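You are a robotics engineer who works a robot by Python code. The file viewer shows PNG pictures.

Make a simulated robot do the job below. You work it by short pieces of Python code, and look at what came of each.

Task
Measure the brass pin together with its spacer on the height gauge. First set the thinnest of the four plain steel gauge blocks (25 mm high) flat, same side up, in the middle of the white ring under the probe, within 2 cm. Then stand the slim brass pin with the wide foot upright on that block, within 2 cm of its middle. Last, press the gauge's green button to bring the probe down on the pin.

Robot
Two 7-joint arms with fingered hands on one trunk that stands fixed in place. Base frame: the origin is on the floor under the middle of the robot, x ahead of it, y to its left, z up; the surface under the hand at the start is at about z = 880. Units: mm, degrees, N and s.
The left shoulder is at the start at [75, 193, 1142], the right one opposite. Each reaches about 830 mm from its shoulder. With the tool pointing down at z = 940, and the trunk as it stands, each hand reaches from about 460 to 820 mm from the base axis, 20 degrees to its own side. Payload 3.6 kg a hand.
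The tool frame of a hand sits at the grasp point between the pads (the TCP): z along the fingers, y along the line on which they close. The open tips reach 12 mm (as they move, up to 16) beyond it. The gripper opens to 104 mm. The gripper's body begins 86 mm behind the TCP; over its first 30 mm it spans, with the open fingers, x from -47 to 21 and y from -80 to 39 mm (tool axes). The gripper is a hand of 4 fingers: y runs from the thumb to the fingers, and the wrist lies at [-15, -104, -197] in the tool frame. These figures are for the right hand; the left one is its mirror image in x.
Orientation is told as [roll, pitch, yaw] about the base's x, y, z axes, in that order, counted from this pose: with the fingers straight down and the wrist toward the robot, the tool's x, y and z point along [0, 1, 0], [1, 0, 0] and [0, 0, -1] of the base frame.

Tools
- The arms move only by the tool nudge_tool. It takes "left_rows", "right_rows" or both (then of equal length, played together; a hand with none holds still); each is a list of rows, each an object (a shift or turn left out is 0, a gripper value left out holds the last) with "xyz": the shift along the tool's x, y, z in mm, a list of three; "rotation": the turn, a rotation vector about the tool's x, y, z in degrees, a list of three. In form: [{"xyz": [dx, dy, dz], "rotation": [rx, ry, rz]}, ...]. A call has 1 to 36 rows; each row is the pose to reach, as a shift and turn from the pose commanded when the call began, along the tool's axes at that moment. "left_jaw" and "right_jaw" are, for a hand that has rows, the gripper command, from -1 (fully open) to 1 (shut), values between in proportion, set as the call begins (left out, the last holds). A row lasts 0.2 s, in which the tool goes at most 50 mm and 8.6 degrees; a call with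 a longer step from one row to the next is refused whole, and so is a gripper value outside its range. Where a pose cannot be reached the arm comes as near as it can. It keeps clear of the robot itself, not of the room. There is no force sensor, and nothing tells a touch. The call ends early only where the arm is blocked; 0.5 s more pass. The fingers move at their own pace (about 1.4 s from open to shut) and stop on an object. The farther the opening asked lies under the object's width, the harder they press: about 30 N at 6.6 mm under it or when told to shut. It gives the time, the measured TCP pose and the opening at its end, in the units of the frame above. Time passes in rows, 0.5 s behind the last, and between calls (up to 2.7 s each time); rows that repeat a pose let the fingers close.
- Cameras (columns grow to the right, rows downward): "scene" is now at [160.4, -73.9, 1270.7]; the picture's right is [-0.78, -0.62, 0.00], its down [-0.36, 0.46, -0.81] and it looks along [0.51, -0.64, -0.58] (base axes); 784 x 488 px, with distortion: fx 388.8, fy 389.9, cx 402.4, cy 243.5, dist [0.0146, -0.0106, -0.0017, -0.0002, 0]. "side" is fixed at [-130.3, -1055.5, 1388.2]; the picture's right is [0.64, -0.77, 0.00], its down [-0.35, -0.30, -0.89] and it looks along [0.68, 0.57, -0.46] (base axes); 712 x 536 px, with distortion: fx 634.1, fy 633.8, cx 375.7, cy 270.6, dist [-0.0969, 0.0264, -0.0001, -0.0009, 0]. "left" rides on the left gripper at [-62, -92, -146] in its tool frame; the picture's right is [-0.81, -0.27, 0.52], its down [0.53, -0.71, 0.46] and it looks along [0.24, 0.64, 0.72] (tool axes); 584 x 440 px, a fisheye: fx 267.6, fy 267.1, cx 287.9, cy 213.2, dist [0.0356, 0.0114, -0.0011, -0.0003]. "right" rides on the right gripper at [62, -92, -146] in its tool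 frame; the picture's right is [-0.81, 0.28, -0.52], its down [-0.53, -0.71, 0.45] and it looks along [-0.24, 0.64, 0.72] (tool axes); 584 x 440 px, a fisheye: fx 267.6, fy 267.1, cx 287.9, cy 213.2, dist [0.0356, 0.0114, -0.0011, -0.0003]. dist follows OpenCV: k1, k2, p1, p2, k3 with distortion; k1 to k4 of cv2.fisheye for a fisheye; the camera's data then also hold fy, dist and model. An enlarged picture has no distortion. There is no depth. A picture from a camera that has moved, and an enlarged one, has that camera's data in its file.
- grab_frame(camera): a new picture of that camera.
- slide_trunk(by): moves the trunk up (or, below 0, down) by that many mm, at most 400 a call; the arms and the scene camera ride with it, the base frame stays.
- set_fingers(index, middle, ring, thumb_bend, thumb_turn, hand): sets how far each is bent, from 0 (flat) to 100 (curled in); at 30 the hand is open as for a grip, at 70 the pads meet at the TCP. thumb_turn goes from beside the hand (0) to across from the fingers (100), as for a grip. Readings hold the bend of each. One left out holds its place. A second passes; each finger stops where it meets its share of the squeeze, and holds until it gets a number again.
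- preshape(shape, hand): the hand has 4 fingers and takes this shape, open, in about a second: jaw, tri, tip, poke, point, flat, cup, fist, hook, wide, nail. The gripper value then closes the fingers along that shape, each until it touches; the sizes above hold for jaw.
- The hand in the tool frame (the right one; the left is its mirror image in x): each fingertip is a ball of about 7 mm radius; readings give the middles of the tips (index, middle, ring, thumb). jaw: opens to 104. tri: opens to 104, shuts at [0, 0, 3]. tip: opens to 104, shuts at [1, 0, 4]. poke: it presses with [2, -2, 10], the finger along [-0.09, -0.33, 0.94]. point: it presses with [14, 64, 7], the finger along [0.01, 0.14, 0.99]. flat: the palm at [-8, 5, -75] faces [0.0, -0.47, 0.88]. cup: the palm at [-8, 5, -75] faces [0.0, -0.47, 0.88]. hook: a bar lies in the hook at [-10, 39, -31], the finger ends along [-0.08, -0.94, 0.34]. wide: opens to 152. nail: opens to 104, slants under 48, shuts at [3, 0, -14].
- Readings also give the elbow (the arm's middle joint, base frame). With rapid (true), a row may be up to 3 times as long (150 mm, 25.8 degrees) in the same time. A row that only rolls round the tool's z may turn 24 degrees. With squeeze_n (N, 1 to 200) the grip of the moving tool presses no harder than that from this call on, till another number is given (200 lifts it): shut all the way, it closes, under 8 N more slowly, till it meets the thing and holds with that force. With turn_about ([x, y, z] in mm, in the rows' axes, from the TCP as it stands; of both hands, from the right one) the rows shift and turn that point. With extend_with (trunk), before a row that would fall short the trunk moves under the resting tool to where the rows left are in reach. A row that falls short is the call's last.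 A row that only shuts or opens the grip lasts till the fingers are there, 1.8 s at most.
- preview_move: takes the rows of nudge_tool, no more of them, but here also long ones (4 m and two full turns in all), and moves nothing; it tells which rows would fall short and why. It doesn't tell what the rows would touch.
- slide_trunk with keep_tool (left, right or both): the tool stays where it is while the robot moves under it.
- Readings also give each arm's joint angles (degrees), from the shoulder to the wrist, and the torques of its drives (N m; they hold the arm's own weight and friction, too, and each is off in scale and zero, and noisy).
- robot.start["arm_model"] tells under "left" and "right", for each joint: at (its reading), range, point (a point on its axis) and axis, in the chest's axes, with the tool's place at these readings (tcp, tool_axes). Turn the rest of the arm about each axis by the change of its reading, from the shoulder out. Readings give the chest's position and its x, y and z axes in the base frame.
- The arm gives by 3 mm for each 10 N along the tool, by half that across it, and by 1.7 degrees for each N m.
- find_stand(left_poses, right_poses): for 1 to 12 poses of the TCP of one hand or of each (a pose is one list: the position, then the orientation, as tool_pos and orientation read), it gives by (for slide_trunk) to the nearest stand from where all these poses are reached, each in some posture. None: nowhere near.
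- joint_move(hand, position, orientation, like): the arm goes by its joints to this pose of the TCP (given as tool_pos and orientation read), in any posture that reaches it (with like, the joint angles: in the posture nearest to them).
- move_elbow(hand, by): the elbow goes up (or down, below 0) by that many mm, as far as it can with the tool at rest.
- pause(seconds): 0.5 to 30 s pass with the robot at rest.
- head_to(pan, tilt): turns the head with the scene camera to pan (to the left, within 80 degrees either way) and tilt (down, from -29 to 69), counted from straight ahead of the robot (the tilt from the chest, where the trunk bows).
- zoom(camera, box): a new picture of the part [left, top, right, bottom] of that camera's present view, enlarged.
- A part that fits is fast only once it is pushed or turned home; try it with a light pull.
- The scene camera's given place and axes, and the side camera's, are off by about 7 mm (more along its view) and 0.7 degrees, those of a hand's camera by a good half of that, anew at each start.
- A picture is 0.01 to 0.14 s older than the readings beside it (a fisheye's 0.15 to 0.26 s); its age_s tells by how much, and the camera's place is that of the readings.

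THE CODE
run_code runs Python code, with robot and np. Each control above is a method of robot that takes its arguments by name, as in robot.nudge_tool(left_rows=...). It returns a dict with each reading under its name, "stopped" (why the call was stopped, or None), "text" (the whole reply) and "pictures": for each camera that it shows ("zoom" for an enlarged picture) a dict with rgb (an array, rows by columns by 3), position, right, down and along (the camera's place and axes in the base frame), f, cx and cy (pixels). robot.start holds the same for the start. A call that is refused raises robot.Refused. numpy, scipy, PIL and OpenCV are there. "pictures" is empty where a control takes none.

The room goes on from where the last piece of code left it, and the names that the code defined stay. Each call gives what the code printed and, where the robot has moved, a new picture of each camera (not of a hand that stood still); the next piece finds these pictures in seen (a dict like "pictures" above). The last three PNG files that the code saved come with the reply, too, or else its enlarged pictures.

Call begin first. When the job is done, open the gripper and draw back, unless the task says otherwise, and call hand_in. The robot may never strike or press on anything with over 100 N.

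Request:
begin()

```text
The code runs in /workdir/runs/start0.
time: 0.0
left_tool_pos: [483.8, -34.3, 1143.9]
left_orientation: [0.1, 0.0, 0.0]
left_gripper_width: 103.5
left_shape: jaw
left_bend: [30.0, 30.0, 30.0, 30.0, 97.0]
left_fingertips: [[-6.1, 57.3, 3.1], [11.2, 58.5, 4.6], [27.7, 60.4, -0.3], [-0.3, -58.4, 2.5]]
left_joint angles: [128.7, 12.4, -61.4, 102.6, 65.2, -115.2, 77.6]
left_joint torques: [12.93, -0.64, 7.73, -1.5, -0.51, 0.41, -0.03]
left_elbow: [380.4, 233.7, 1202.3]
right_tool_pos: [386.2, -435.6, 1086.5]
right_orientation: [0.1, -0.1, -0.1]
right_gripper_width: 103.6
right_shape: jaw
right_bend: [30.0, 30.0, 30.0, 30.0, 97.0]
right_fingertips: [[6.7, 58.2, 3.5], [-11.3, 58.5, 4.2], [-27.2, 58.5, 0.0], [0.3, -59.1, 1.7]]
right_joint angles: [68.2, 125.0, -32.8, 118.2, 113.5, -49.6, 8.6]
right_joint torques: [3.87, 9.03, 4.49, -4.43, -0.06, 0.47, 0.07]
right_elbow: [-8.5, -460.0, 1287.7]
trunk travel left (down, up): [-375.0, 161.0]
chest position: [57.4, -0.8, 1151.6]
chest axes: [[0.8653, 0.0, -0.5013], [0.0, 1.0, 0.0], [0.5013, 0.0, 0.8653]]
head pan, tilt: [-51.6, 35.6]
at 0 s; pictures: scene, right, left, side
```

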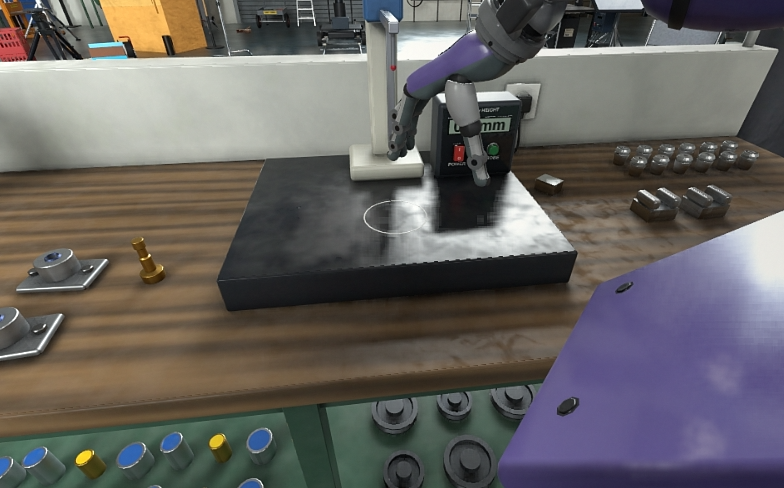

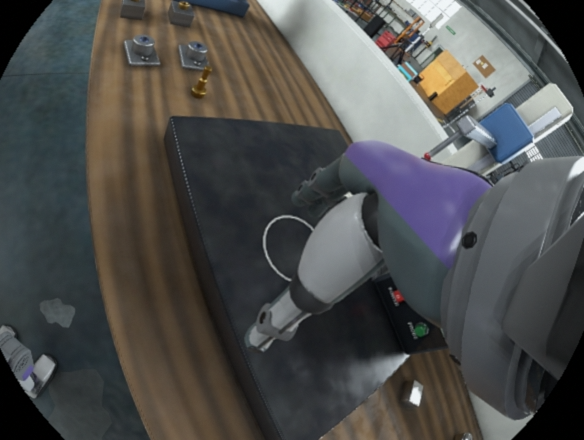

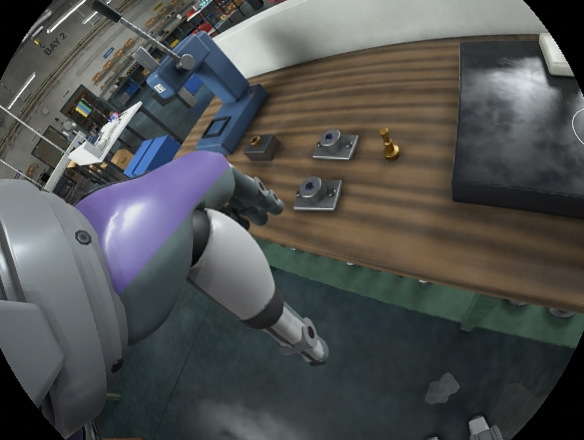

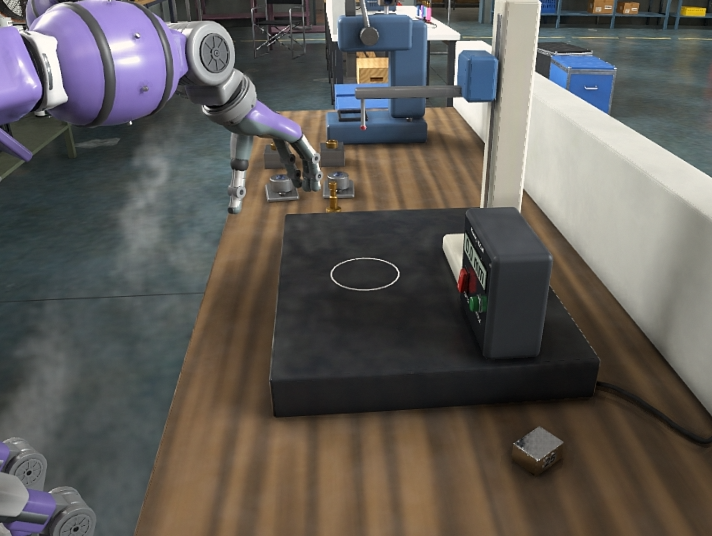

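```python
import numpy as np, json
print(robot.start.keys())
for k,v in robot.start['pictures'].items():
    print(k, {a:(b if a!='rgb' else b.shape) for a,b in v.items()})
print(robot.start['arm_model'])
r=robot.zoom(camera='scene', box=[500,120,784,260])
r=robot.zoom(camera='scene', box=[0,190,220,370])
r=robot.zoom(camera='side', box=[230,90,450,255])
```

```text
dict_keys(['stopped', 'text', 'time', 'left_tool_pos', 'left_orientation', 'left_gripper_width', 'left_shape', 'left_bend', 'left_fingertips', 'left_joint angles', 'left_joint torques', 'left_elbow', 'right_tool_pos', 'right_orientation', 'right_gripper_width', 'right_shape', 'right_bend', 'right_fingertips', 'right_joint angles', 'right_joint torques', 'right_elbow', 'trunk travel left (down, up)', 'chest position', 'chest axes', 'head pan, tilt', 'pictures', 'arm_model'])
scene {'position': array([ 160.4,  -73.9, 1270.7]), 'right': array([-0.7835, -0.6214,  0.    ]), 'down': array([-0.362 ,  0.4564, -0.8128]), 'along': array([ 0.5051, -0.6368, -0.5825]), 'f': 388.8, 'cx': 402.4, 'cy': 243.5, 'fy': 389.9, 'dist': array([ 0.0146, -0.0106, -0.0017, -0.0002,  0.    ]), 'model': 'radial', 'age_s': 0.03, 'rgb': (488, 784, 3)}
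right {'position': array([ 293.6, -373.7, 1232.5]), 'right': array([ 0.2731, -0.8118,  0.5161]), 'down': array([-0.7135, -0.5308, -0.4574]), 'along': array([ 0.6453, -0.2434, -0.7241]), 'f': 267.6, 'cx': 287.9, 'cy': 213.2, 'fy': 267.1, 'dist': array([ 0.0356,  0.0114, -0.0011, -0.0003]), 'model': 'fisheye', 'age_s': 0.166, 'rgb': (440, 584, 3)}
left {'position': array([ 391.6,  -95.4, 1290.1]), 'right': array([-0.2745, -0.8109, -0.5168]), 'down': array([-0.7135,  0.5321, -0.4559]), 'along': array([ 0.6446,  0.2436, -0.7246]), 'f': 267.6, 'cx': 287.9, 'cy': 213.2, 'fy': 267.1, 'dist': array([ 0.0356,  0.0114, -0.0011, -0.0003]), 'model': 'fisheye', 'age_s': 0.17, 'rgb': (440, 584, 3)}
side {'position': array([ -130.3, -1055.5,  1388.2]), 'right': array([ 0.6414, -0.7672,  0.    ]), 'down': array([-0.3529, -0.2951, -0.8879]), 'along': array([ 0.6812,  0.5695, -0.46  ]), 'f': 634.1, 'cx': 375.7, 'cy': 270.6, 'fy': 633.8, 'dist': array([-0.0969,  0.0264, -0.0001, -0.0009,  0.    ]), 'model': 'radial', 'age_s': 0.033, 'rgb': (536, 712, 3)}
{'left': {'at': [128.72, 12.39, -61.42, 102.65, 65.18, -115.17, 77.58], 'range': [[-66.0, 170.0], [-23.0, 147.0], [-147.0, 147.0], [2.0, 144.0], [-164.0, 164.0], [-115.0, 115.0], [-172.0, 172.0]], 'point': [[20.0, 124.6, 0.0], [20.0, 192.6, 0.0], [91.3, 212.7, 57.2], [253.3, 234.5, 204.9], [245.0, 153.7, 257.3], [183.2, -19.4, 324.9], [233.8, -19.4, 303.5]], 'axis': [[0.0, -1.0, 0.0], [-0.6256, 0.0, 0.7802], [-0.762, -0.2146, -0.611], [0.6294, -0.4672, -0.6209], [0.3154, 0.8839, -0.3453], [-0.3803, -0.2157, -0.8994], [-0.921, -0.0003, 0.3895]], 'slides': [False, False, False, False, False, False, False], 'tcp': [372.4, -34.4, 206.6], 'tool_axes': [[-0.0005, 1.0, -0.0005], [0.8654, 0.0007, 0.5011], [0.5011, -0.0002, -0.8654]]}, 'right': {'at':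 [68.18, 125.03, -32.8, 118.16, 113.49, -49.58, 8.63], 'range': [[-66.0, 170.0], [-23.0, 147.0], [-147.0, 147.0], [2.0, 144.0], [-164.0, 164.0], [-115.0, 115.0], [-172.0, 172.0]], 'point': [[20.0, -124.6, 0.0], [20.0, -192.6, 0.0], [-29.9, -269.3, 20.0], [-125.1, -457.2, 84.5], [-46.8, -472.2, 139.2], [127.5, -450.2, 225.7], [178.1, -450.2, 204.4]], 'axis': [[0.0, -1.0, 0.0], [-0.3717, 0.0, -0.9283], [-0.5328, -0.8189, 0.2134], [-0.4376, 0.4825, 0.7588], [0.89, 0.1123, 0.4419], [0.057, -0.989, 0.1365], [0.9214, -0.0005, -0.3886]], 'slides': [False, False, False, False, False, False, False], 'tcp': [316.8, -435.2, 107.6], 'tool_axes': [[0.0013, 1.0, 0.0018], [0.8648, -0.002, 0.502], [0.502, 0.0009, -0.8649]]}}
at 0 s; pictures: 002_zoom.png, 003_zoom.png, 004_zoom.png
```

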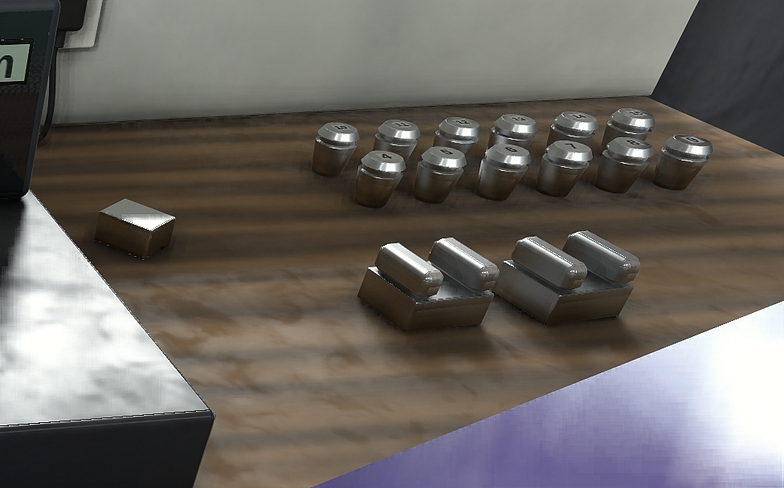

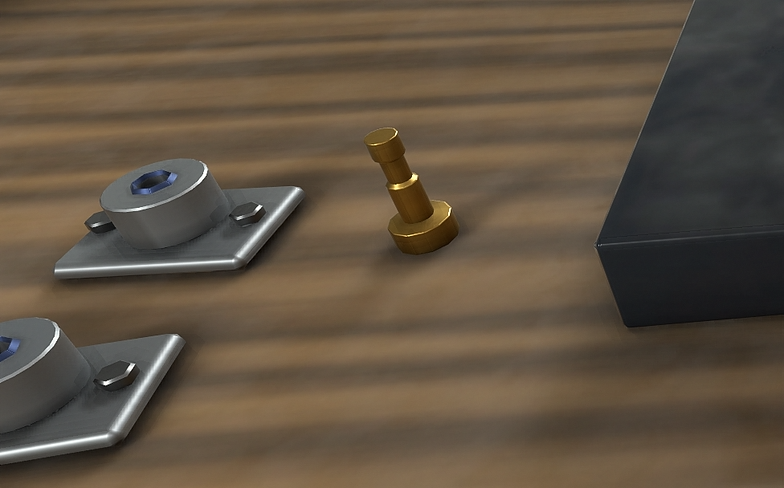

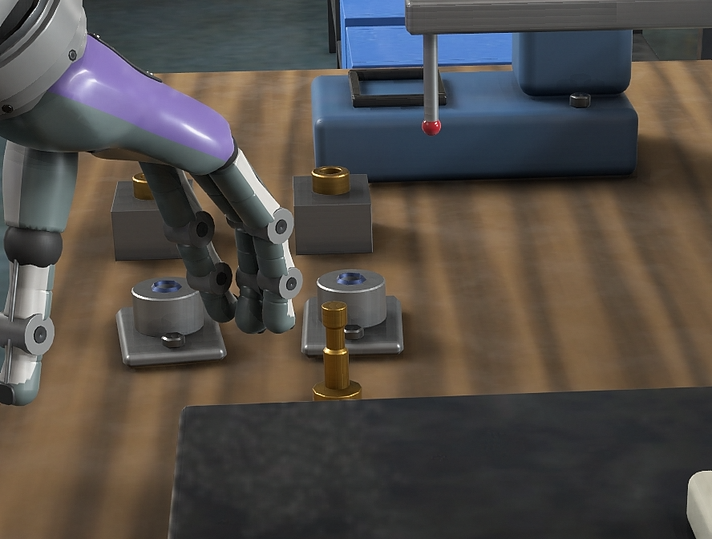

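```python
from PIL import Image
import cv2
def save(p,name):
    Image.fromarray(p['rgb']).save(name)
r=robot.head_to(pan=-78,tilt=35); print(r['text'])
P_r=r['pictures']
print(P_r.keys())
p=robot.grab_frame(camera='scene')['pictures']['scene']; save(p,'a.png'); S1=p
r=robot.head_to(pan=0,tilt=30)
p=robot.grab_frame(camera='scene')['pictures']['scene']; save(p,'b.png'); S2=p
r=robot.head_to(pan=40,tilt=30)
p=robot.grab_frame(camera='scene')['pictures']['scene']; save(p,'c.png'); S3=p
```

```text
time: 1.3
left_tool_pos: [483.8, -34.2, 1143.9]
left_orientation: [0.1, 0.0, 0.0]
left_gripper_width: 103.5
left_shape: jaw
left_bend: [30.0, 30.0, 30.0, 30.0, 97.0]
left_fingertips: [[-6.1, 57.3, 3.1], [11.2, 58.5, 4.6], [27.7, 60.4, -0.3], [-0.3, -58.4, 2.5]]
left_joint angles: [128.7, 12.4, -61.4, 102.6, 65.2, -115.2, 77.6]
left_joint torques: [13.46, -0.27, 7.68, -1.31, -0.52, 0.35, 0.02]
left_elbow: [380.4, 233.7, 1202.3]
right_tool_pos: [386.2, -435.6, 1086.5]
right_orientation: [0.1, -0.1, -0.1]
right_gripper_width: 103.6
right_shape: jaw
right_bend: [30.0, 30.0, 30.0, 30.0, 97.0]
right_fingertips: [[6.7, 58.2, 3.5], [-11.3, 58.5, 4.2], [-27.2, 58.5, 0.0], [0.3, -59.1, 1.7]]
right_joint angles: [68.2, 125.0, -32.8, 118.2, 113.5, -49.6, 8.6]
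right_joint torques: [3.77, 9.15, 4.46, -4.42, -0.07, 0.46, 0.07]
right_elbow: [-8.5, -460.0, 1287.7]
trunk travel left (down, up): [-375.0, 161.0]
chest position: [57.4, -0.8, 1151.6]
chest axes: [[0.8653, 0.0, -0.5013], [0.0, 1.0, 0.0], [0.5013, 0.0, 0.8653]]
head pan, tilt: [-77.9, 34.9]
dict_keys([])
at 5 s; pictures: scene, side, a.png, b.png, c.png
```

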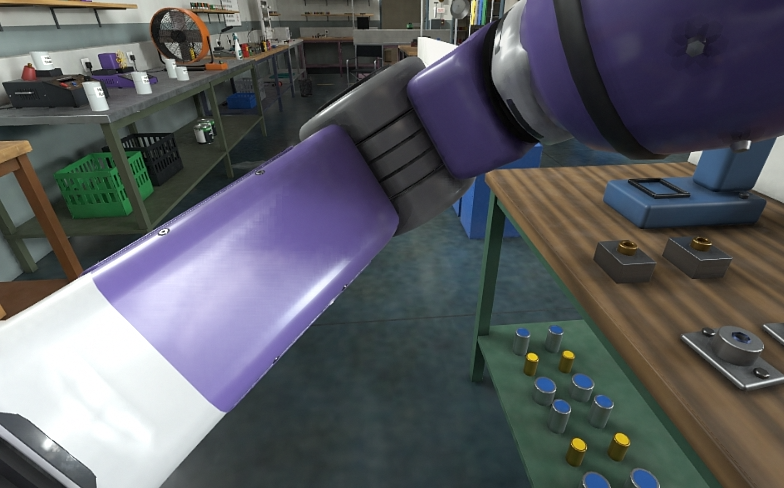

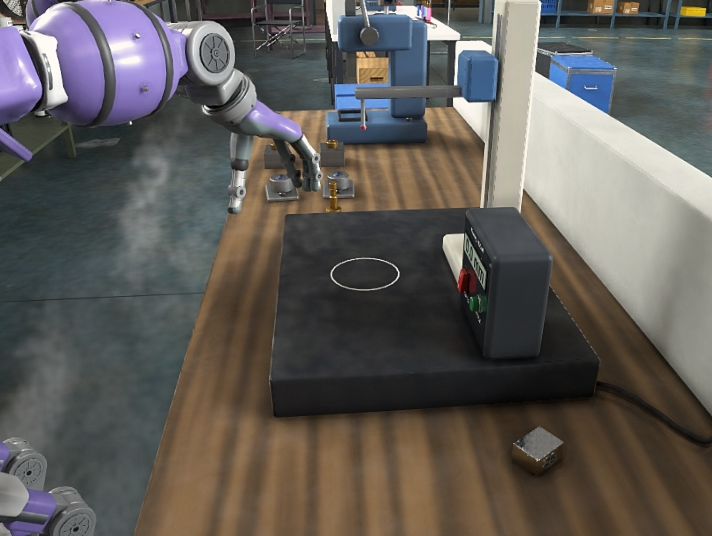

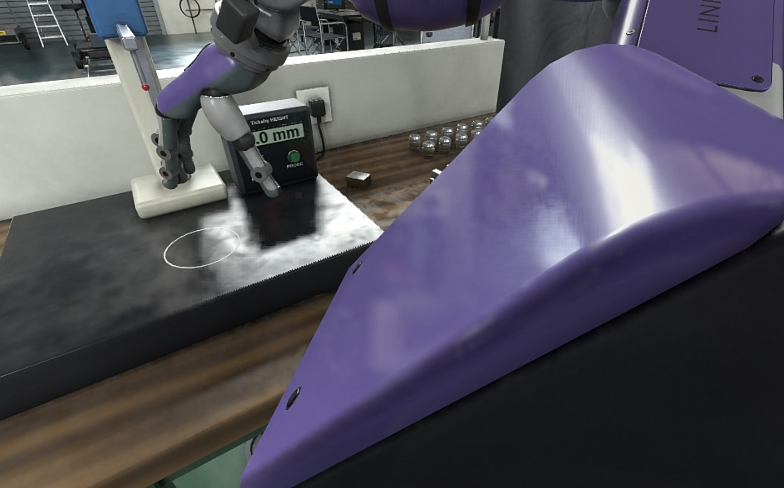

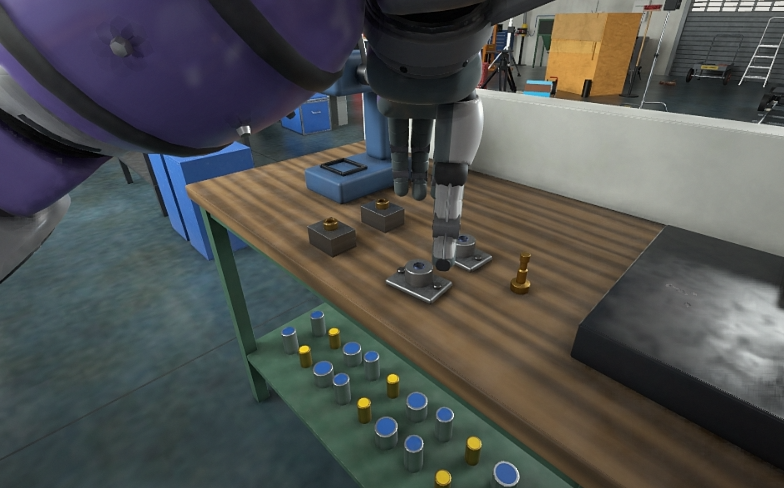

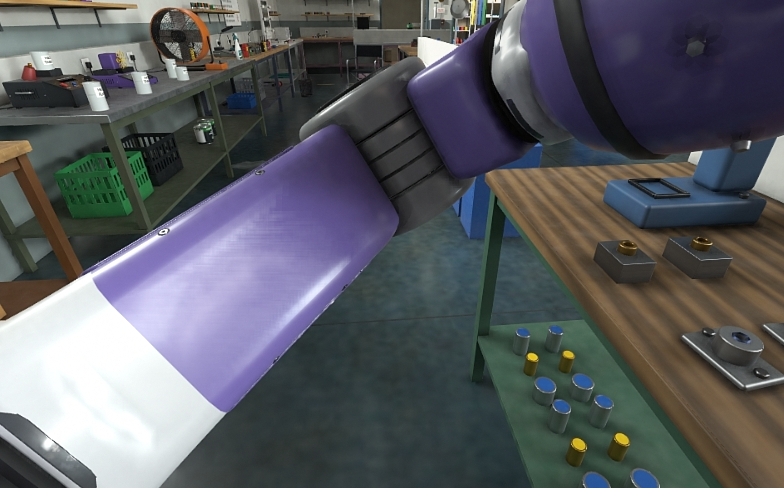

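```python
from scipy.spatial.transform import Rotation as Rot
def ray(p,u,v):
    K=np.array([[p['f'],0,p['cx']],[0,p.get('fy',p['f']),p['cy']],[0,0,1.]])
    pt=np.array([[[u,v]]],float)
    m=p.get('model')
    if m=='fisheye':
        x,y=cv2.fisheye.undistortPoints(pt,K,np.array(p['dist'],float))[0,0]
    elif m=='radial':
        x,y=cv2.undistortPoints(pt,K,np.array(p['dist'],float))[0,0]
    else:
        x,y=(u-K[0,2])/K[0,0],(v-K[1,2])/K[1,1]
    d=x*np.array(p['right'])+y*np.array(p['down'])+np.array(p['along'])
    return np.array(p['position'],float),d/np.linalg.norm(d)
def onz(p,u,v,z):
    o,d=ray(p,u,v); return o+d*(z-o[2])/d[2]
def tri(*obs):
    A=np.zeros((3,3));b=np.zeros(3);R=[]
    for p,u,v in obs:
        o,d=ray(p,u,v);M=np.eye(3)-np.outer(d,d);A+=M;b+=M@o;R.append((o,M))
    X=np.linalg.solve(A,b)
    return X.round(1),[round(float(np.linalg.norm(M@(X-o))),1) for o,M in R]
def proj(p,X):
    X=np.atleast_2d(np.array(X,float))-p['position']
    c=np.stack([X@p['right'],X@p['down'],X@p['along']],1)
    K=np.array([[p['f'],0,p['cx']],[0,p.get('fy',p['f']),p['cy']],[0,0,1.]])
    m=p.get('model')
    if m=='fisheye':
        uv=cv2.fisheye.projectPoints(c[None],np.zeros(3),np.zeros(3),K,np.array(p['dist'],float))[0][0]
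    elif m=='radial':
        uv=cv2.projectPoints(c,np.zeros(3),np.zeros(3),K,np.array(p['dist'],float))[0][:,0]
    else:
        uv=np.stack([c[:,0]/c[:,2]*K[0,0]+K[0,2],c[:,1]/c[:,2]*K[1,1]+K[1,2]],1)
    return uv
P0=robot.start['pictures']
sc,sd,ri,le=P0['scene'],P0['side'],P0['right'],P0['left']
print('ring',tri((sc,395,216.5),(sd,365,273.5)))
print('block',tri((sc,549,179),(sd,538,442),(ri,415,390)))
print('pin top',tri((sc,138,240),(sd,333.5,183),(le,384,130),(ri,209,70)))
print('pin foot',tri((sc,152,273),(le,391,153),(ri,199,91)))
print('plate FL',tri((sc,218,280),(sd,286,214),(le,454,178),(ri,171,117)))
print('plate FR',tri((sc,577,252),(sd,271,378)))
print('plate FR bottom',tri((sc,570,282),(sd,274,417)))
print('plate BL',tri((sc,266,159),(le,459,42)))
print('probe',tri((sc,393,67),(sd,363.5,127)))
print('green',tri((sc,493,150),(sd,474,302),(ri,421,329)))
print('red',tri((sc,459,153),(sd,463,280),(ri,398,296)))
```

```text
ring (array([ 512. , -494.6,  937.2]), [4.4, 4.4])
block (array([ 384.7, -855.9,  902.1]), [2.5, 2.7, 0.8])
pin top (array([ 749.3, -206. ,  946.2]), [7.6, 9.7, 7.9, 7.2])
pin foot (array([ 753.5, -203.3,  878.2]), [6.2, 8.9, 8.0])
plate FL (array([ 590. , -234.4,  938.3]), [8.3, 7.8, 6.0, 5.2])
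plate FR (array([ 244.9, -579.8,  937.3]), [3.5, 3.5])
plate FR bottom (array([ 241.7, -581.4,  881.5]), [3.9, 3.9])
plate BL (array([ 833.1, -482.1,  952.6]), [2.2, 2.2])
probe (array([ 512. , -496.1, 1163.5]), [3.4, 3.4])
green (array([ 456. , -719.5,  995.6]), [5.8, 4.5, 3.9])
red (array([ 500.2, -673. ,  989.5]), [2.5, 7.3, 6.8])
at 5 s; pictures: none, as the robot has not moved
```

```python
for uv in [(135,535),(400,535),(711,535),(711,410),(240,112),(455,110)]:
    print('side',uv,onz(sd,*uv,880).round())
for uv in [(654,212),(706,210),(620,165),(745,168),(738,137),(783,153),(783,212),(600,283),(560,358),(0,430),(549,190)]:
    print('scene',uv,onz(sc,*uv,880).round())
robot.head_to(pan=-55,tilt=36)
r=robot.zoom(camera='side', box=[470,390,610,500])
r=robot.zoom(camera='right', box=[330,300,560,440])
```

```text
side (135, 535) [  38. -607.  880.]
side (400, 535) [ 208. -804.  880.]
side (711, 535) [  399. -1045.   880.]
side (711, 410) [ 600. -992.  880.]
side (240, 112) [1233.  691.  880.]
side (455, 110) [1727.  139.  880.]
scene (654, 212) [ 182. -884.  880.]
scene (706, 210) [ 105. -955.  880.]
scene (620, 165) [  291. -1073.   880.]
scene (745, 168) [   57. -1235.   880.]
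scene (738, 137) [   85. -1467.   880.]
scene (783, 153) [  -13. -1403.   880.]
scene (783, 212) [  -13. -1038.   880.]
scene (600, 283) [ 202. -606.  880.]
scene (560, 358) [ 199. -433.  880.]
scene (0, 430) [619.  17. 880.]
scene (549, 190) [ 376. -847.  880.]
at 7 s; pictures: scene, side, 013_zoom.png, 014_zoom.png
```

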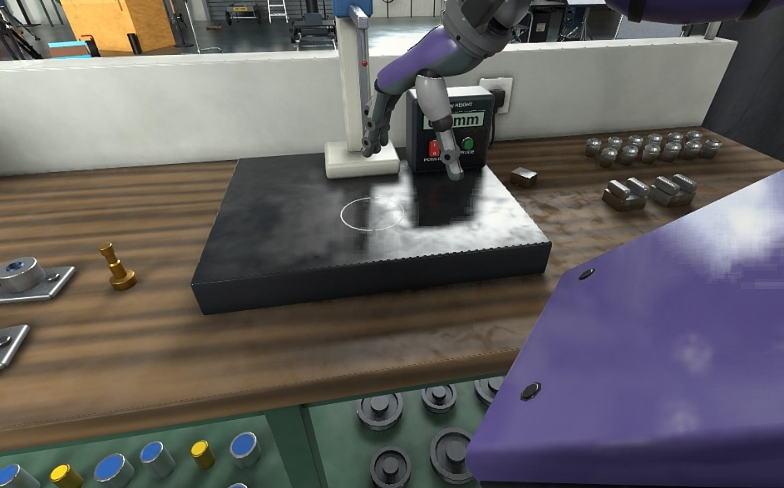

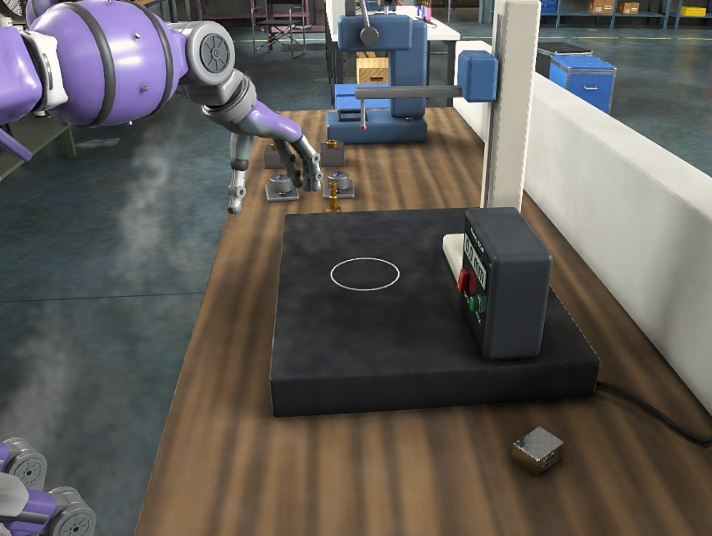

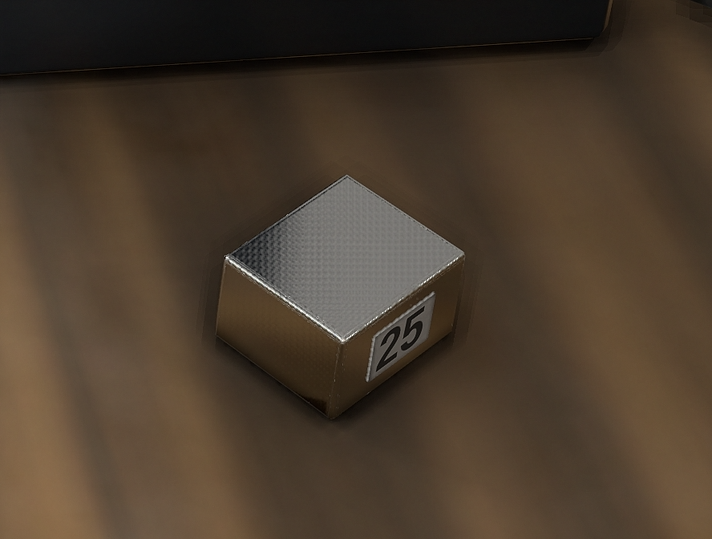

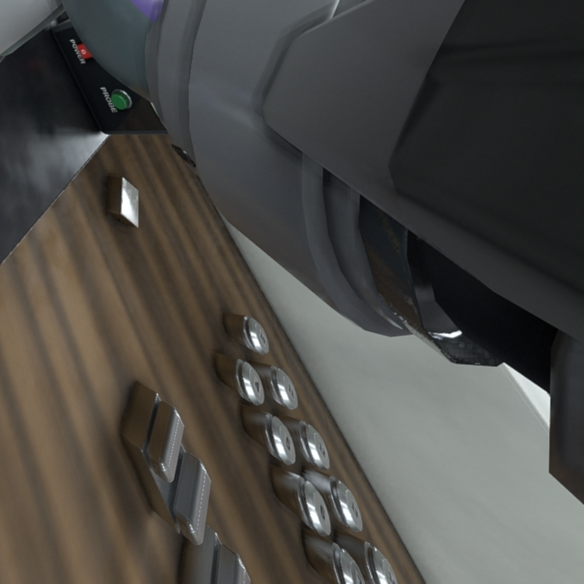

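```python
zs=robot.zoom(camera='side', box=[470,390,610,500])['pictures']['zoom']
print({a:(b if a!='rgb' else b.shape) for a,b in zs.items()})
top=[(347,176),(465,254),(344,342),(225,257)]
for z in (905,):
    T=np.array([onz(zs,*uv,z) for uv in top]); print(T.round(1), T.mean(0)); print(np.linalg.norm(T-np.roll(T,1,0),axis=1))
for uv in [(452,335),(332,420),(215,340)]: print(onz(zs,*uv,880).round(1))
zc=robot.zoom(camera='scene', box=[490,150,560,200])['pictures']['zoom']
zc2=robot.zoom(camera='scene', box=[320,0,560,190])['pictures']['zoom']
```

```text
{'position': array([ -130.3, -1055.5,  1388.2]), 'right': array([ 0.6414, -0.7672,  0.    ]), 'down': array([-0.3529, -0.2951, -0.8879]), 'along': array([ 0.6812,  0.5695, -0.46  ]), 'f': 2960.6, 'cx': -427.7, 'cy': -561.3, 'age_s': 0.046, 'rgb': (539, 712, 3)}
[[ 409.7 -846.   905. ]
 [ 402.9 -879.3  905. ]
 [ 359.4 -870.7  905. ]
 [ 366.4 -837.1  905. ]] [ 384.58041766 -858.29955018  905.        ]
[44.22089923 33.94227938 44.3531041  34.32042526]
[ 403.1 -879.6  880. ]
[ 360.7 -870.3  880. ]
[ 365.9 -837.6  880. ]
at 7 s; pictures: 016_zoom.png, 017_zoom.png, 018_zoom.png
```

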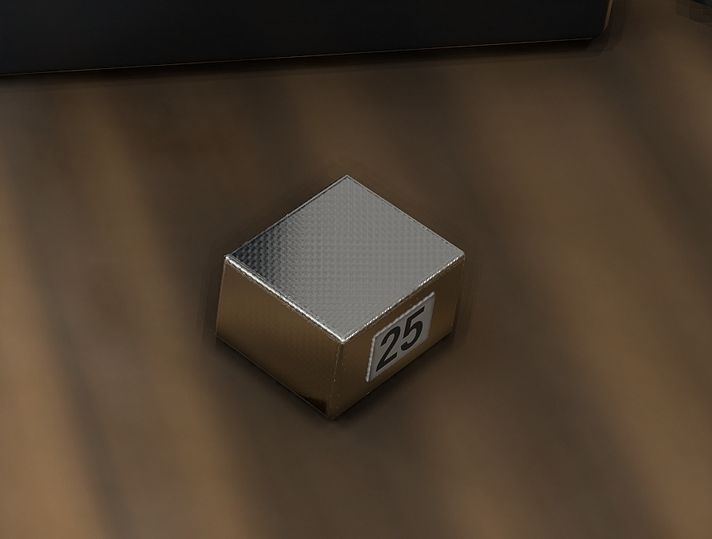

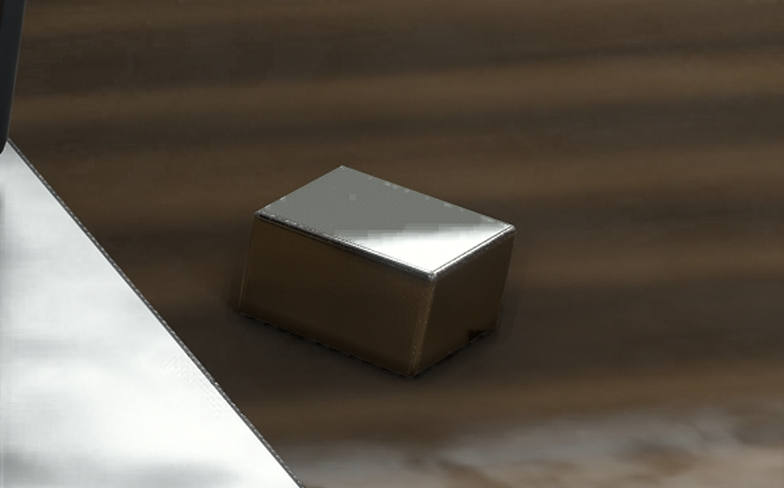

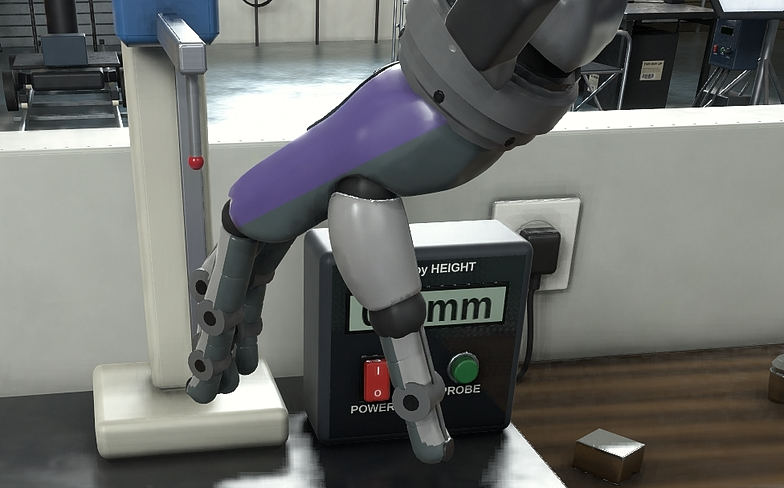

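```python
R0=np.array([[0,1,0],[1,0,0],[0,0,-1.]]).T
def RM(o): return Rot.from_euler('xyz',o,degrees=True).as_matrix()@R0
def ORI(R): return Rot.from_matrix(R@R0.T).as_euler('xyz',degrees=True)
def fs(poses):
    try:
        r=robot.find_stand(right_poses=[list(map(float,p)) for p in poses]); return r['text']
    except robot.Refused as e: return 'REF '+str(e)
for o in ([0,0,-11.4],[0,0,-101.4],[0,0,-60],[-15,0,-11.4],[-25,0,-11.4],[-35,0,-11.4],[-45,0,-11.4],[15,0,-101.4],[25,0,-101.4],[35,0,-101.4],[20,-10,-101.4],[0,-20,-60]):
    print(o,fs([[385,-858,896]+o]))
for o in ([0,0,0],[0,0,-20],[0,0,20],[0,0,-45]):
    print('pin',o,fs([[751,-204,908]+o]))
    print('ring',o,fs([[512,-495,953]+o,[512,-495,1000]+o]))
```

```text
[0, 0, -11.4] by: None
[0, 0, -101.4] by: None
[0, 0, -60] by: None
[-15, 0, -11.4] by: None
[-25, 0, -11.4] by: None
[-35, 0, -11.4] by: None
[-45, 0, -11.4] by: -100.0
[15, 0, -101.4] by: None
[25, 0, -101.4] by: None
[35, 0, -101.4] by: -100.0
[20, -10, -101.4] by: -100.0
[0, -20, -60] by: -100.0
pin [0, 0, 0] by: -100.0
ring [0, 0, 0] by: 0.0
pin [0, 0, -20] by: -100.0
ring [0, 0, -20] by: 0.0
pin [0, 0, 20] by: -200.0
ring [0, 0, 20] by: 0.0
pin [0, 0, -45] by: None
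ring [0, 0, -45] by: 0.0
at 7 s; pictures: scene, side
```

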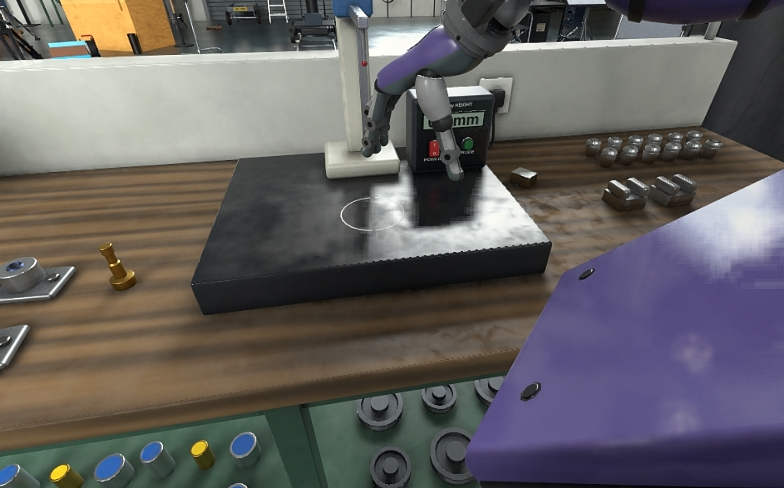

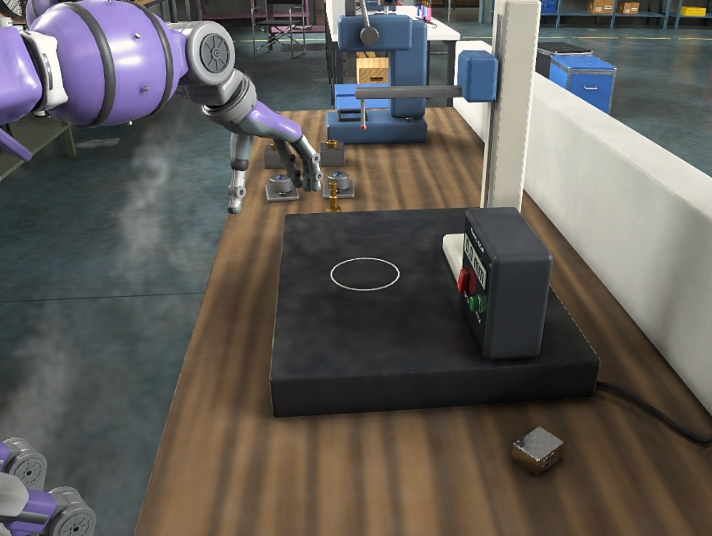

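```python
ST={}
def upd(r):
    for k,v in r.items():
        if k not in('pictures','text'): ST[k]=v
    return r
upd(robot.start)
def pose(h='right'): return np.array(ST[h+'_tool_pos'],float),RM(ST[h+'_orientation'])
def show(r=None,h='right'):
    print('t',ST['time'],'stopped',ST.get('stopped'),'pos',ST[h+'_tool_pos'],'ori',ST[h+'_orientation'],'w',ST[h+'_gripper_width'],'\n  q',ST[h+'_joint angles'],'elbow',ST[h+'_elbow'],'chest',ST['chest position'],'\n  tips',ST[h+'_fingertips'],'bend',ST[h+'_bend'])
def rows_to(wps,h='right',step=25,rstep=5):
    p0,Ra=pose(h); rows=[]; pp,Rp=p0,Ra
    for p,o in wps:
        p=np.array(p,float); R=Rp if o is None else (o if np.ndim(o)==2 else RM(o))
        rv=Rot.from_matrix(Rp.T@R).as_rotvec()
        n=max(1,int(np.ceil(max(np.linalg.norm(p-pp)/step,np.degrees(np.linalg.norm(rv))/rstep))))
        for i in range(1,n+1):
            pi=pp+(p-pp)*i/n; Ri=Rp@Rot.from_rotvec(rv*i/n).as_matrix()
            rows.append({'xyz':[float(x) for x in Ra.T@(pi-p0)],'rotation':[float(x) for x in np.degrees(Rot.from_matrix(Ra.T@Ri).as_rotvec())]})
        pp,Rp=p,R
    return rows
def prev(wps,h='right',step=40,rstep=8):
    r=robot.preview_move(**{h+'_rows':rows_to(wps,h,step,rstep)}); print(r['text']); return r
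def go(wps,h='right',step=25,rstep=5,jaw=None,hold=0,**kw):
    rows=rows_to(wps,h,step,rstep); rows+= [rows[-1]]*hold
    a={h+'_rows':rows}
    if jaw is not None: a[h+'_jaw']=jaw
    r=upd(robot.nudge_tool(**a,**kw)); show(h=h); return r
def uw(X): X=np.array(X,float); return np.stack([(X[...,0]+X[...,1])*.7071,(X[...,0]-X[...,1])*.7071,X[...,2]],-1)
def xy(u,w,z): return np.array([(u+w)*.7071,(u-w)*.7071,z])
prev([([480,200,1140],[0,0,0])],'left')
```

```text
every row is in reach
left fingertips at the last pose, as now bent (base frame): [[538.0, 194.0, 1136.0], [539.0, 211.0, 1135.0], [540.0, 228.0, 1139.0], [421.0, 200.0, 1137.0]]
at 7 s; pictures: scene, side
```

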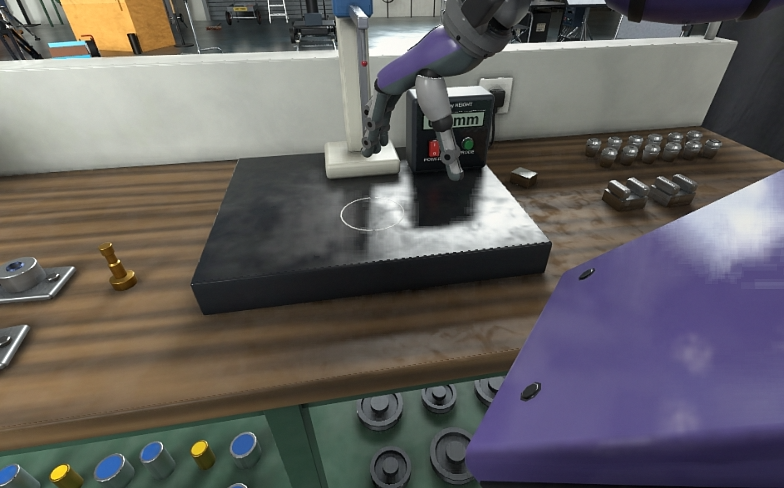

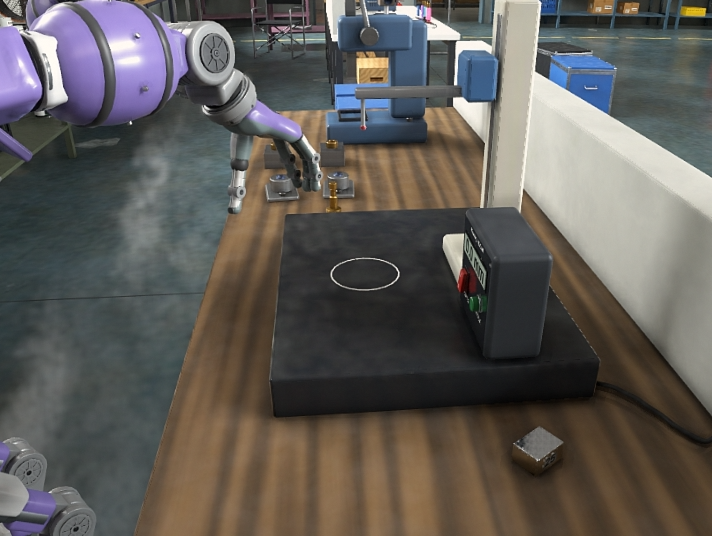

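```python
go([([480,200,1140],[0,0,0])],'left')
r=upd(robot.slide_trunk(by=-100,keep_tool='right')); print(r['text'])
```

```text
t 9.3 stopped None pos [478.7, 200.7, 1139.9] ori [0.0, 0.0, 0.0] w 103.5 
  q [137.0, 57.9, -69.6, 118.2, 82.1, -97.6, 57.9] elbow [255.4, 440.2, 1204.1] chest [57.8, -0.7, 1148.7] 
  tips [[-6.1, 57.3, 3.1], [11.2, 58.5, 4.6], [27.7, 60.4, -0.3], [-0.3, -58.4, 2.5]] bend [30.0, 30.0, 30.0, 30.0, 97.0]
time: 11.4
left_tool_pos: [479.5, 199.5, 1039.0]
left_orientation: [0.1, 0.0, 0.0]
left_gripper_width: 103.5
left_shape: jaw
left_bend: [30.0, 30.0, 30.0, 30.0, 97.0]
left_fingertips: [[-6.1, 57.3, 3.1], [11.2, 58.5, 4.6], [27.7, 60.4, -0.3], [-0.3, -58.4, 2.5]]
left_joint angles: [118.4, 49.7, -39.3, 122.1, 73.0, -115.1, 56.2]
left_joint torques: [10.38, -0.74, 6.4, -1.7, -0.42, 0.7, 0.05]
left_elbow: [308.7, 417.4, 1045.6]
right_tool_pos: [384.9, -434.7, 1086.3]
right_orientation: [0.1, -0.1, -0.1]
right_gripper_width: 103.6
right_shape: jaw
right_bend: [30.0, 30.0, 30.0, 30.0, 97.0]
right_fingertips: [[6.7, 58.2, 3.5], [-11.3, 58.5, 4.2], [-27.2, 58.5, 0.0], [0.3, -59.1, 1.7]]
right_joint angles: [72.3, 129.0, -19.4, 108.6, 125.1, -63.3, 3.3]
right_joint torques: [2.48, 8.85, 4.05, -5.03, -0.12, 0.52, 0.11]
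right_elbow: [-1.9, -439.6, 1215.7]
trunk travel left (down, up): [-275.0, 261.0]
chest position: [75.3, -0.6, 1058.9]
chest axes: [[0.8142, 0.0, -0.5806], [0.0, 1.0, 0.0], [0.5806, 0.0, 0.8142]]
head pan, tilt: [-54.9, 36.1]
at 11 s; pictures: scene, left, side
```

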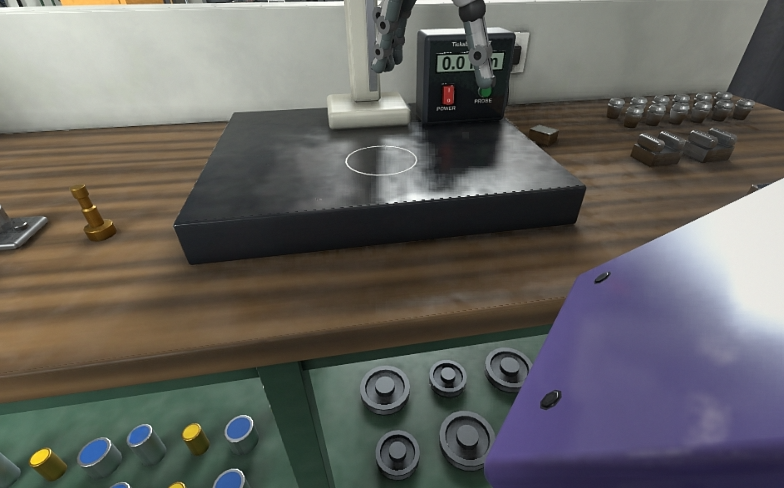

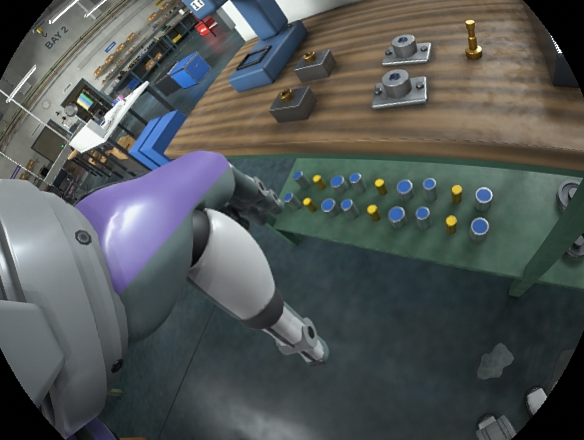

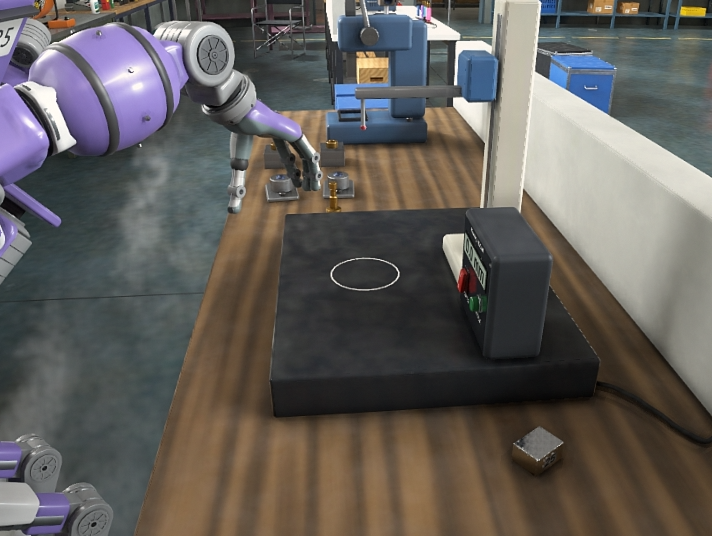

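```python
from scipy.optimize import least_squares
AM=robot.start['arm_model']
def fk(q,h='right',chest=None,axes=None,allp=False):
    m=AM[h]; R=np.eye(3); t=np.zeros(3); pts=[]
    for i in range(7):
        a=np.array(m['axis'][i]);a=a/np.linalg.norm(a);p=np.array(m['point'][i])
        pts.append(R@p+t)
        Ri=Rot.from_rotvec(a*np.radians(q[i]-m['at'][i])).as_matrix()
        t=t+R@(p-Ri@p); R=R@Ri
    C=np.array(ST['chest axes'] if axes is None else axes).T; c=np.array(ST['chest position'] if chest is None else chest)
    P=C@(R@np.array(m['tcp'])+t)+c; RR=C@R@np.array(m['tool_axes']).T
    if allp: return P,RR,np.array(pts)@C.T+c
    return P,RR
print(fk(ST['right_joint angles'])[0],ORI(fk(ST['right_joint angles'])[1]))
def shoulder(h='right'): return fk(ST[h+'_joint angles'],h,allp=True)[2][1]
def wristd(p,o):
    R=RM(o); w=np.array(p)+R@np.array([-15,-104,-197]); return np.linalg.norm(w-shoulder())
print(shoulder())
B=np.array([385,-858,896.])
for o in ([-45,0,-11.4],[-35,0,-11.4],[-30,-10,-20],[35,0,-101.4],[30,0,-101.4],[25,0,-101.4],[25,-5,-101.4],[20,-10,-101.4],[15,-10,-101.4],[20,-8,-101.4],[0,-20,-101.4],[0,-20,-60],[0,-15,-60]):
    R=RM(o)
    print(o,round(wristd(B,o)),'wrist',uw(B+R@[-15,-104,-197]).round(),'cam',uw(B+R@[62,-92,-146]).round())
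for uv in [(466,209),(518,207),(552,259),(497,262),(484,357),(540,357)]:
    print(uv,uw(onz(sd,*uv,1095)).round(),uw(onz(sd,*uv,937)).round())
z=robot.zoom(camera='scene',box=[620,80,784,220])
z=robot.zoom(camera='scene',box=[400,10,560,130])
z=robot.zoom(camera='side',box=[140,0,400,230])
```

```text
[ 386.13534933 -435.56672315 1086.64283552] [ 0.13477447 -0.04747271 -0.07332099]
[  91.584 -193.2   1047.288]
[-45, 0, -11.4] 562 wrist [-285.  721. 1046.] cam [-263.  721.  955.]
[-35, 0, -11.4] 585 wrist [-308.  737. 1066.] cam [-273.  728.  980.]
[-30, -10, -20] 574 wrist [-313.  722. 1053.] cam [-265.  728.  974.]
[35, 0, -101.4] 571 wrist [-317.  717. 1049.] cam [-276.  801. 1051.]
[30, 0, -101.4] 578 wrist [-310.  729. 1059.] cam [-269.  812. 1053.]
[25, 0, -101.4] 587 wrist [-301.  741. 1068.] cam [-261.  823. 1055.]
[25, -5, -101.4] 574 wrist [-289.  733. 1058.] cam [-250.  816. 1046.]
[20, -10, -101.4] 571 wrist [-268.  737. 1055.] cam [-231.  821. 1036.]
[15, -10, -101.4] 579 wrist [-258.  750. 1062.] cam [-224.  832. 1035.]
[20, -8, -101.4] 575 wrist [-273.  740. 1060.] cam [-236.  823. 1040.]
[0, -20, -101.4] 589 wrist [-205.  775. 1046.] cam [-187.  855. 1002.]
[0, -20, -60] 565 wrist [-306.  716. 1046.] cam [-239.  763. 1002.]
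[0, -15, -60] 579 wrist [-310.  729. 1059.] cam [-242.  773. 1013.]
(466, 209) [-119.  831. 1095.] [269. 926. 937.]
(518, 207) [-118.  898. 1095.] [ 271. 1030.  937.]
(552, 259) [-265.  891. 1095.] [  44. 1019.  937.]
(497, 262) [-267.  832. 1095.] [ 41. 927. 937.]
(484, 357) [-432.  777. 1095.] [-213.  844.  937.]
(540, 357) [-436.  822. 1095.] [-220.  913.  937.]
at 11 s; pictures: 045_zoom.png, 046_zoom.png, 047_zoom.png
```

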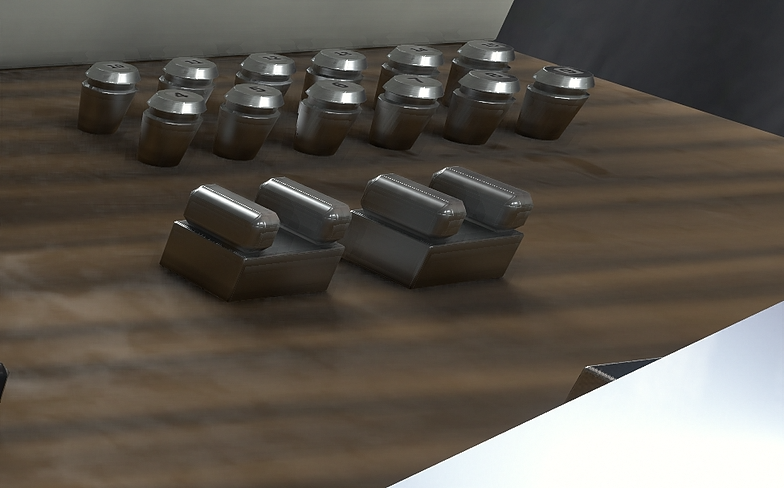

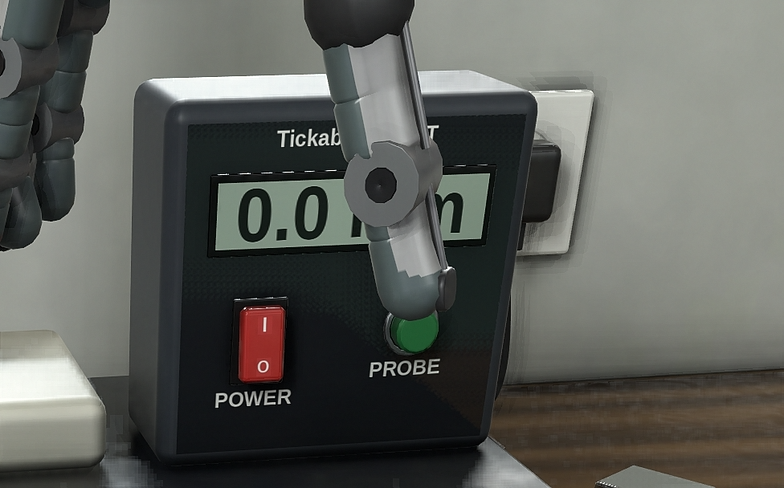

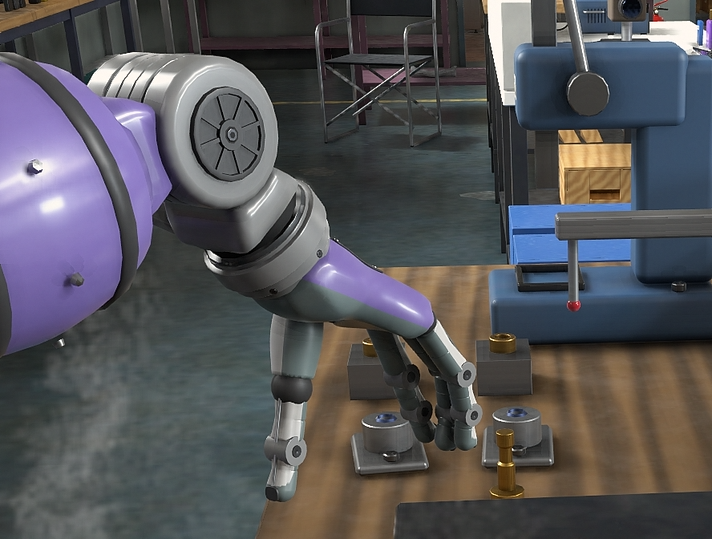

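```python
P1=xy(-250,620,1080);P2=xy(-380,720,1060)
print(P1,P2)
r=prev([(P1,[0,-10,-55]),(P2,[20,-10,-100]),([385,-858,980],[30,0,-101.4]),([385,-858,900],[30,0,-101.4])],step=40,rstep=8)
print(r.keys())
```

```text
[ 261.627 -615.177 1080.   ] [ 240.414 -777.81  1060.   ]
every row is in reach
right fingertips at the last pose, as now bent (base frame): [[381.0, -917.0, 900.0], [367.0, -915.0, 891.0], [350.0, -912.0, 886.0], [398.0, -801.0, 898.0]]
dict_keys(['stopped', 'text', 'every row is in reach', 'right fingertips at the last pose, as now bent (base frame)', 'pictures'])
at 11 s; pictures: scene, side
```

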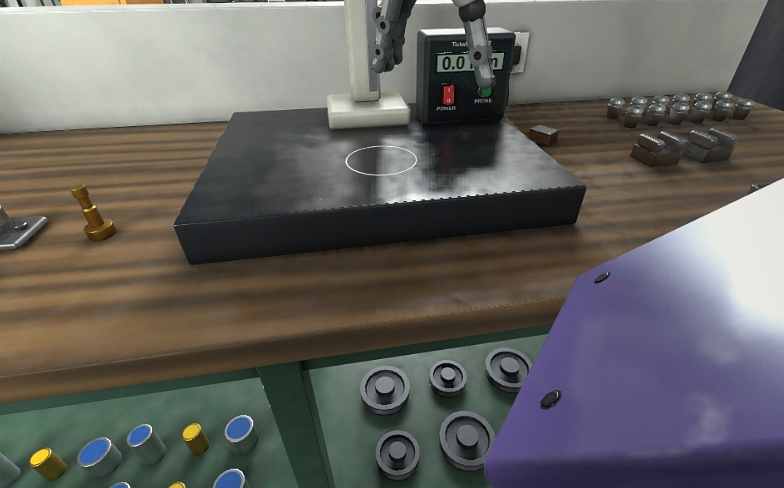

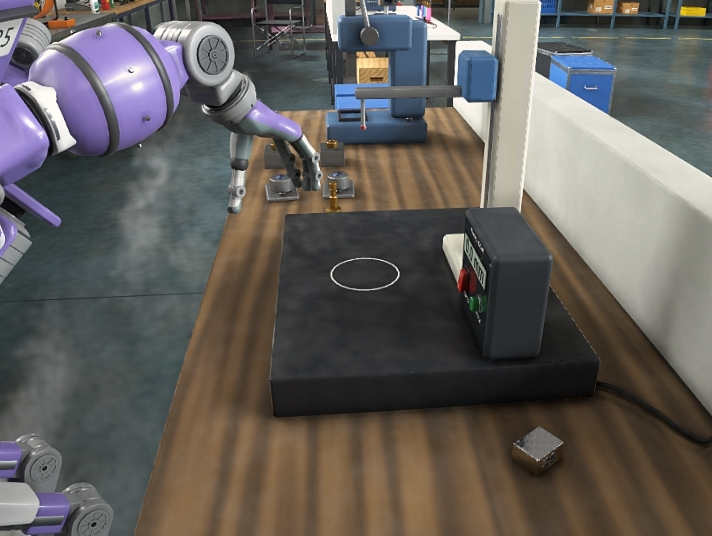

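```python
r=go([(P1,[0,-10,-55]),(P2,[20,-10,-100])],step=25,rstep=5)
```

```text
t 16.3 stopped None pos [242.0, -777.8, 1060.3] ori [20.1, -10.1, -100.2] w 103.8 
  q [97.7, 123.8, -51.4, 85.5, 66.6, -71.0, 75.4] elbow [-35.5, -464.2, 1132.7] chest [75.3, -0.5, 1058.4] 
  tips [[6.7, 58.2, 3.5], [-11.3, 58.5, 4.2], [-27.2, 58.5, 0.0], [0.3, -59.1, 1.7]] bend [30.0, 30.0, 30.0, 30.0, 97.0]
at 16 s; pictures: scene, right, side
```

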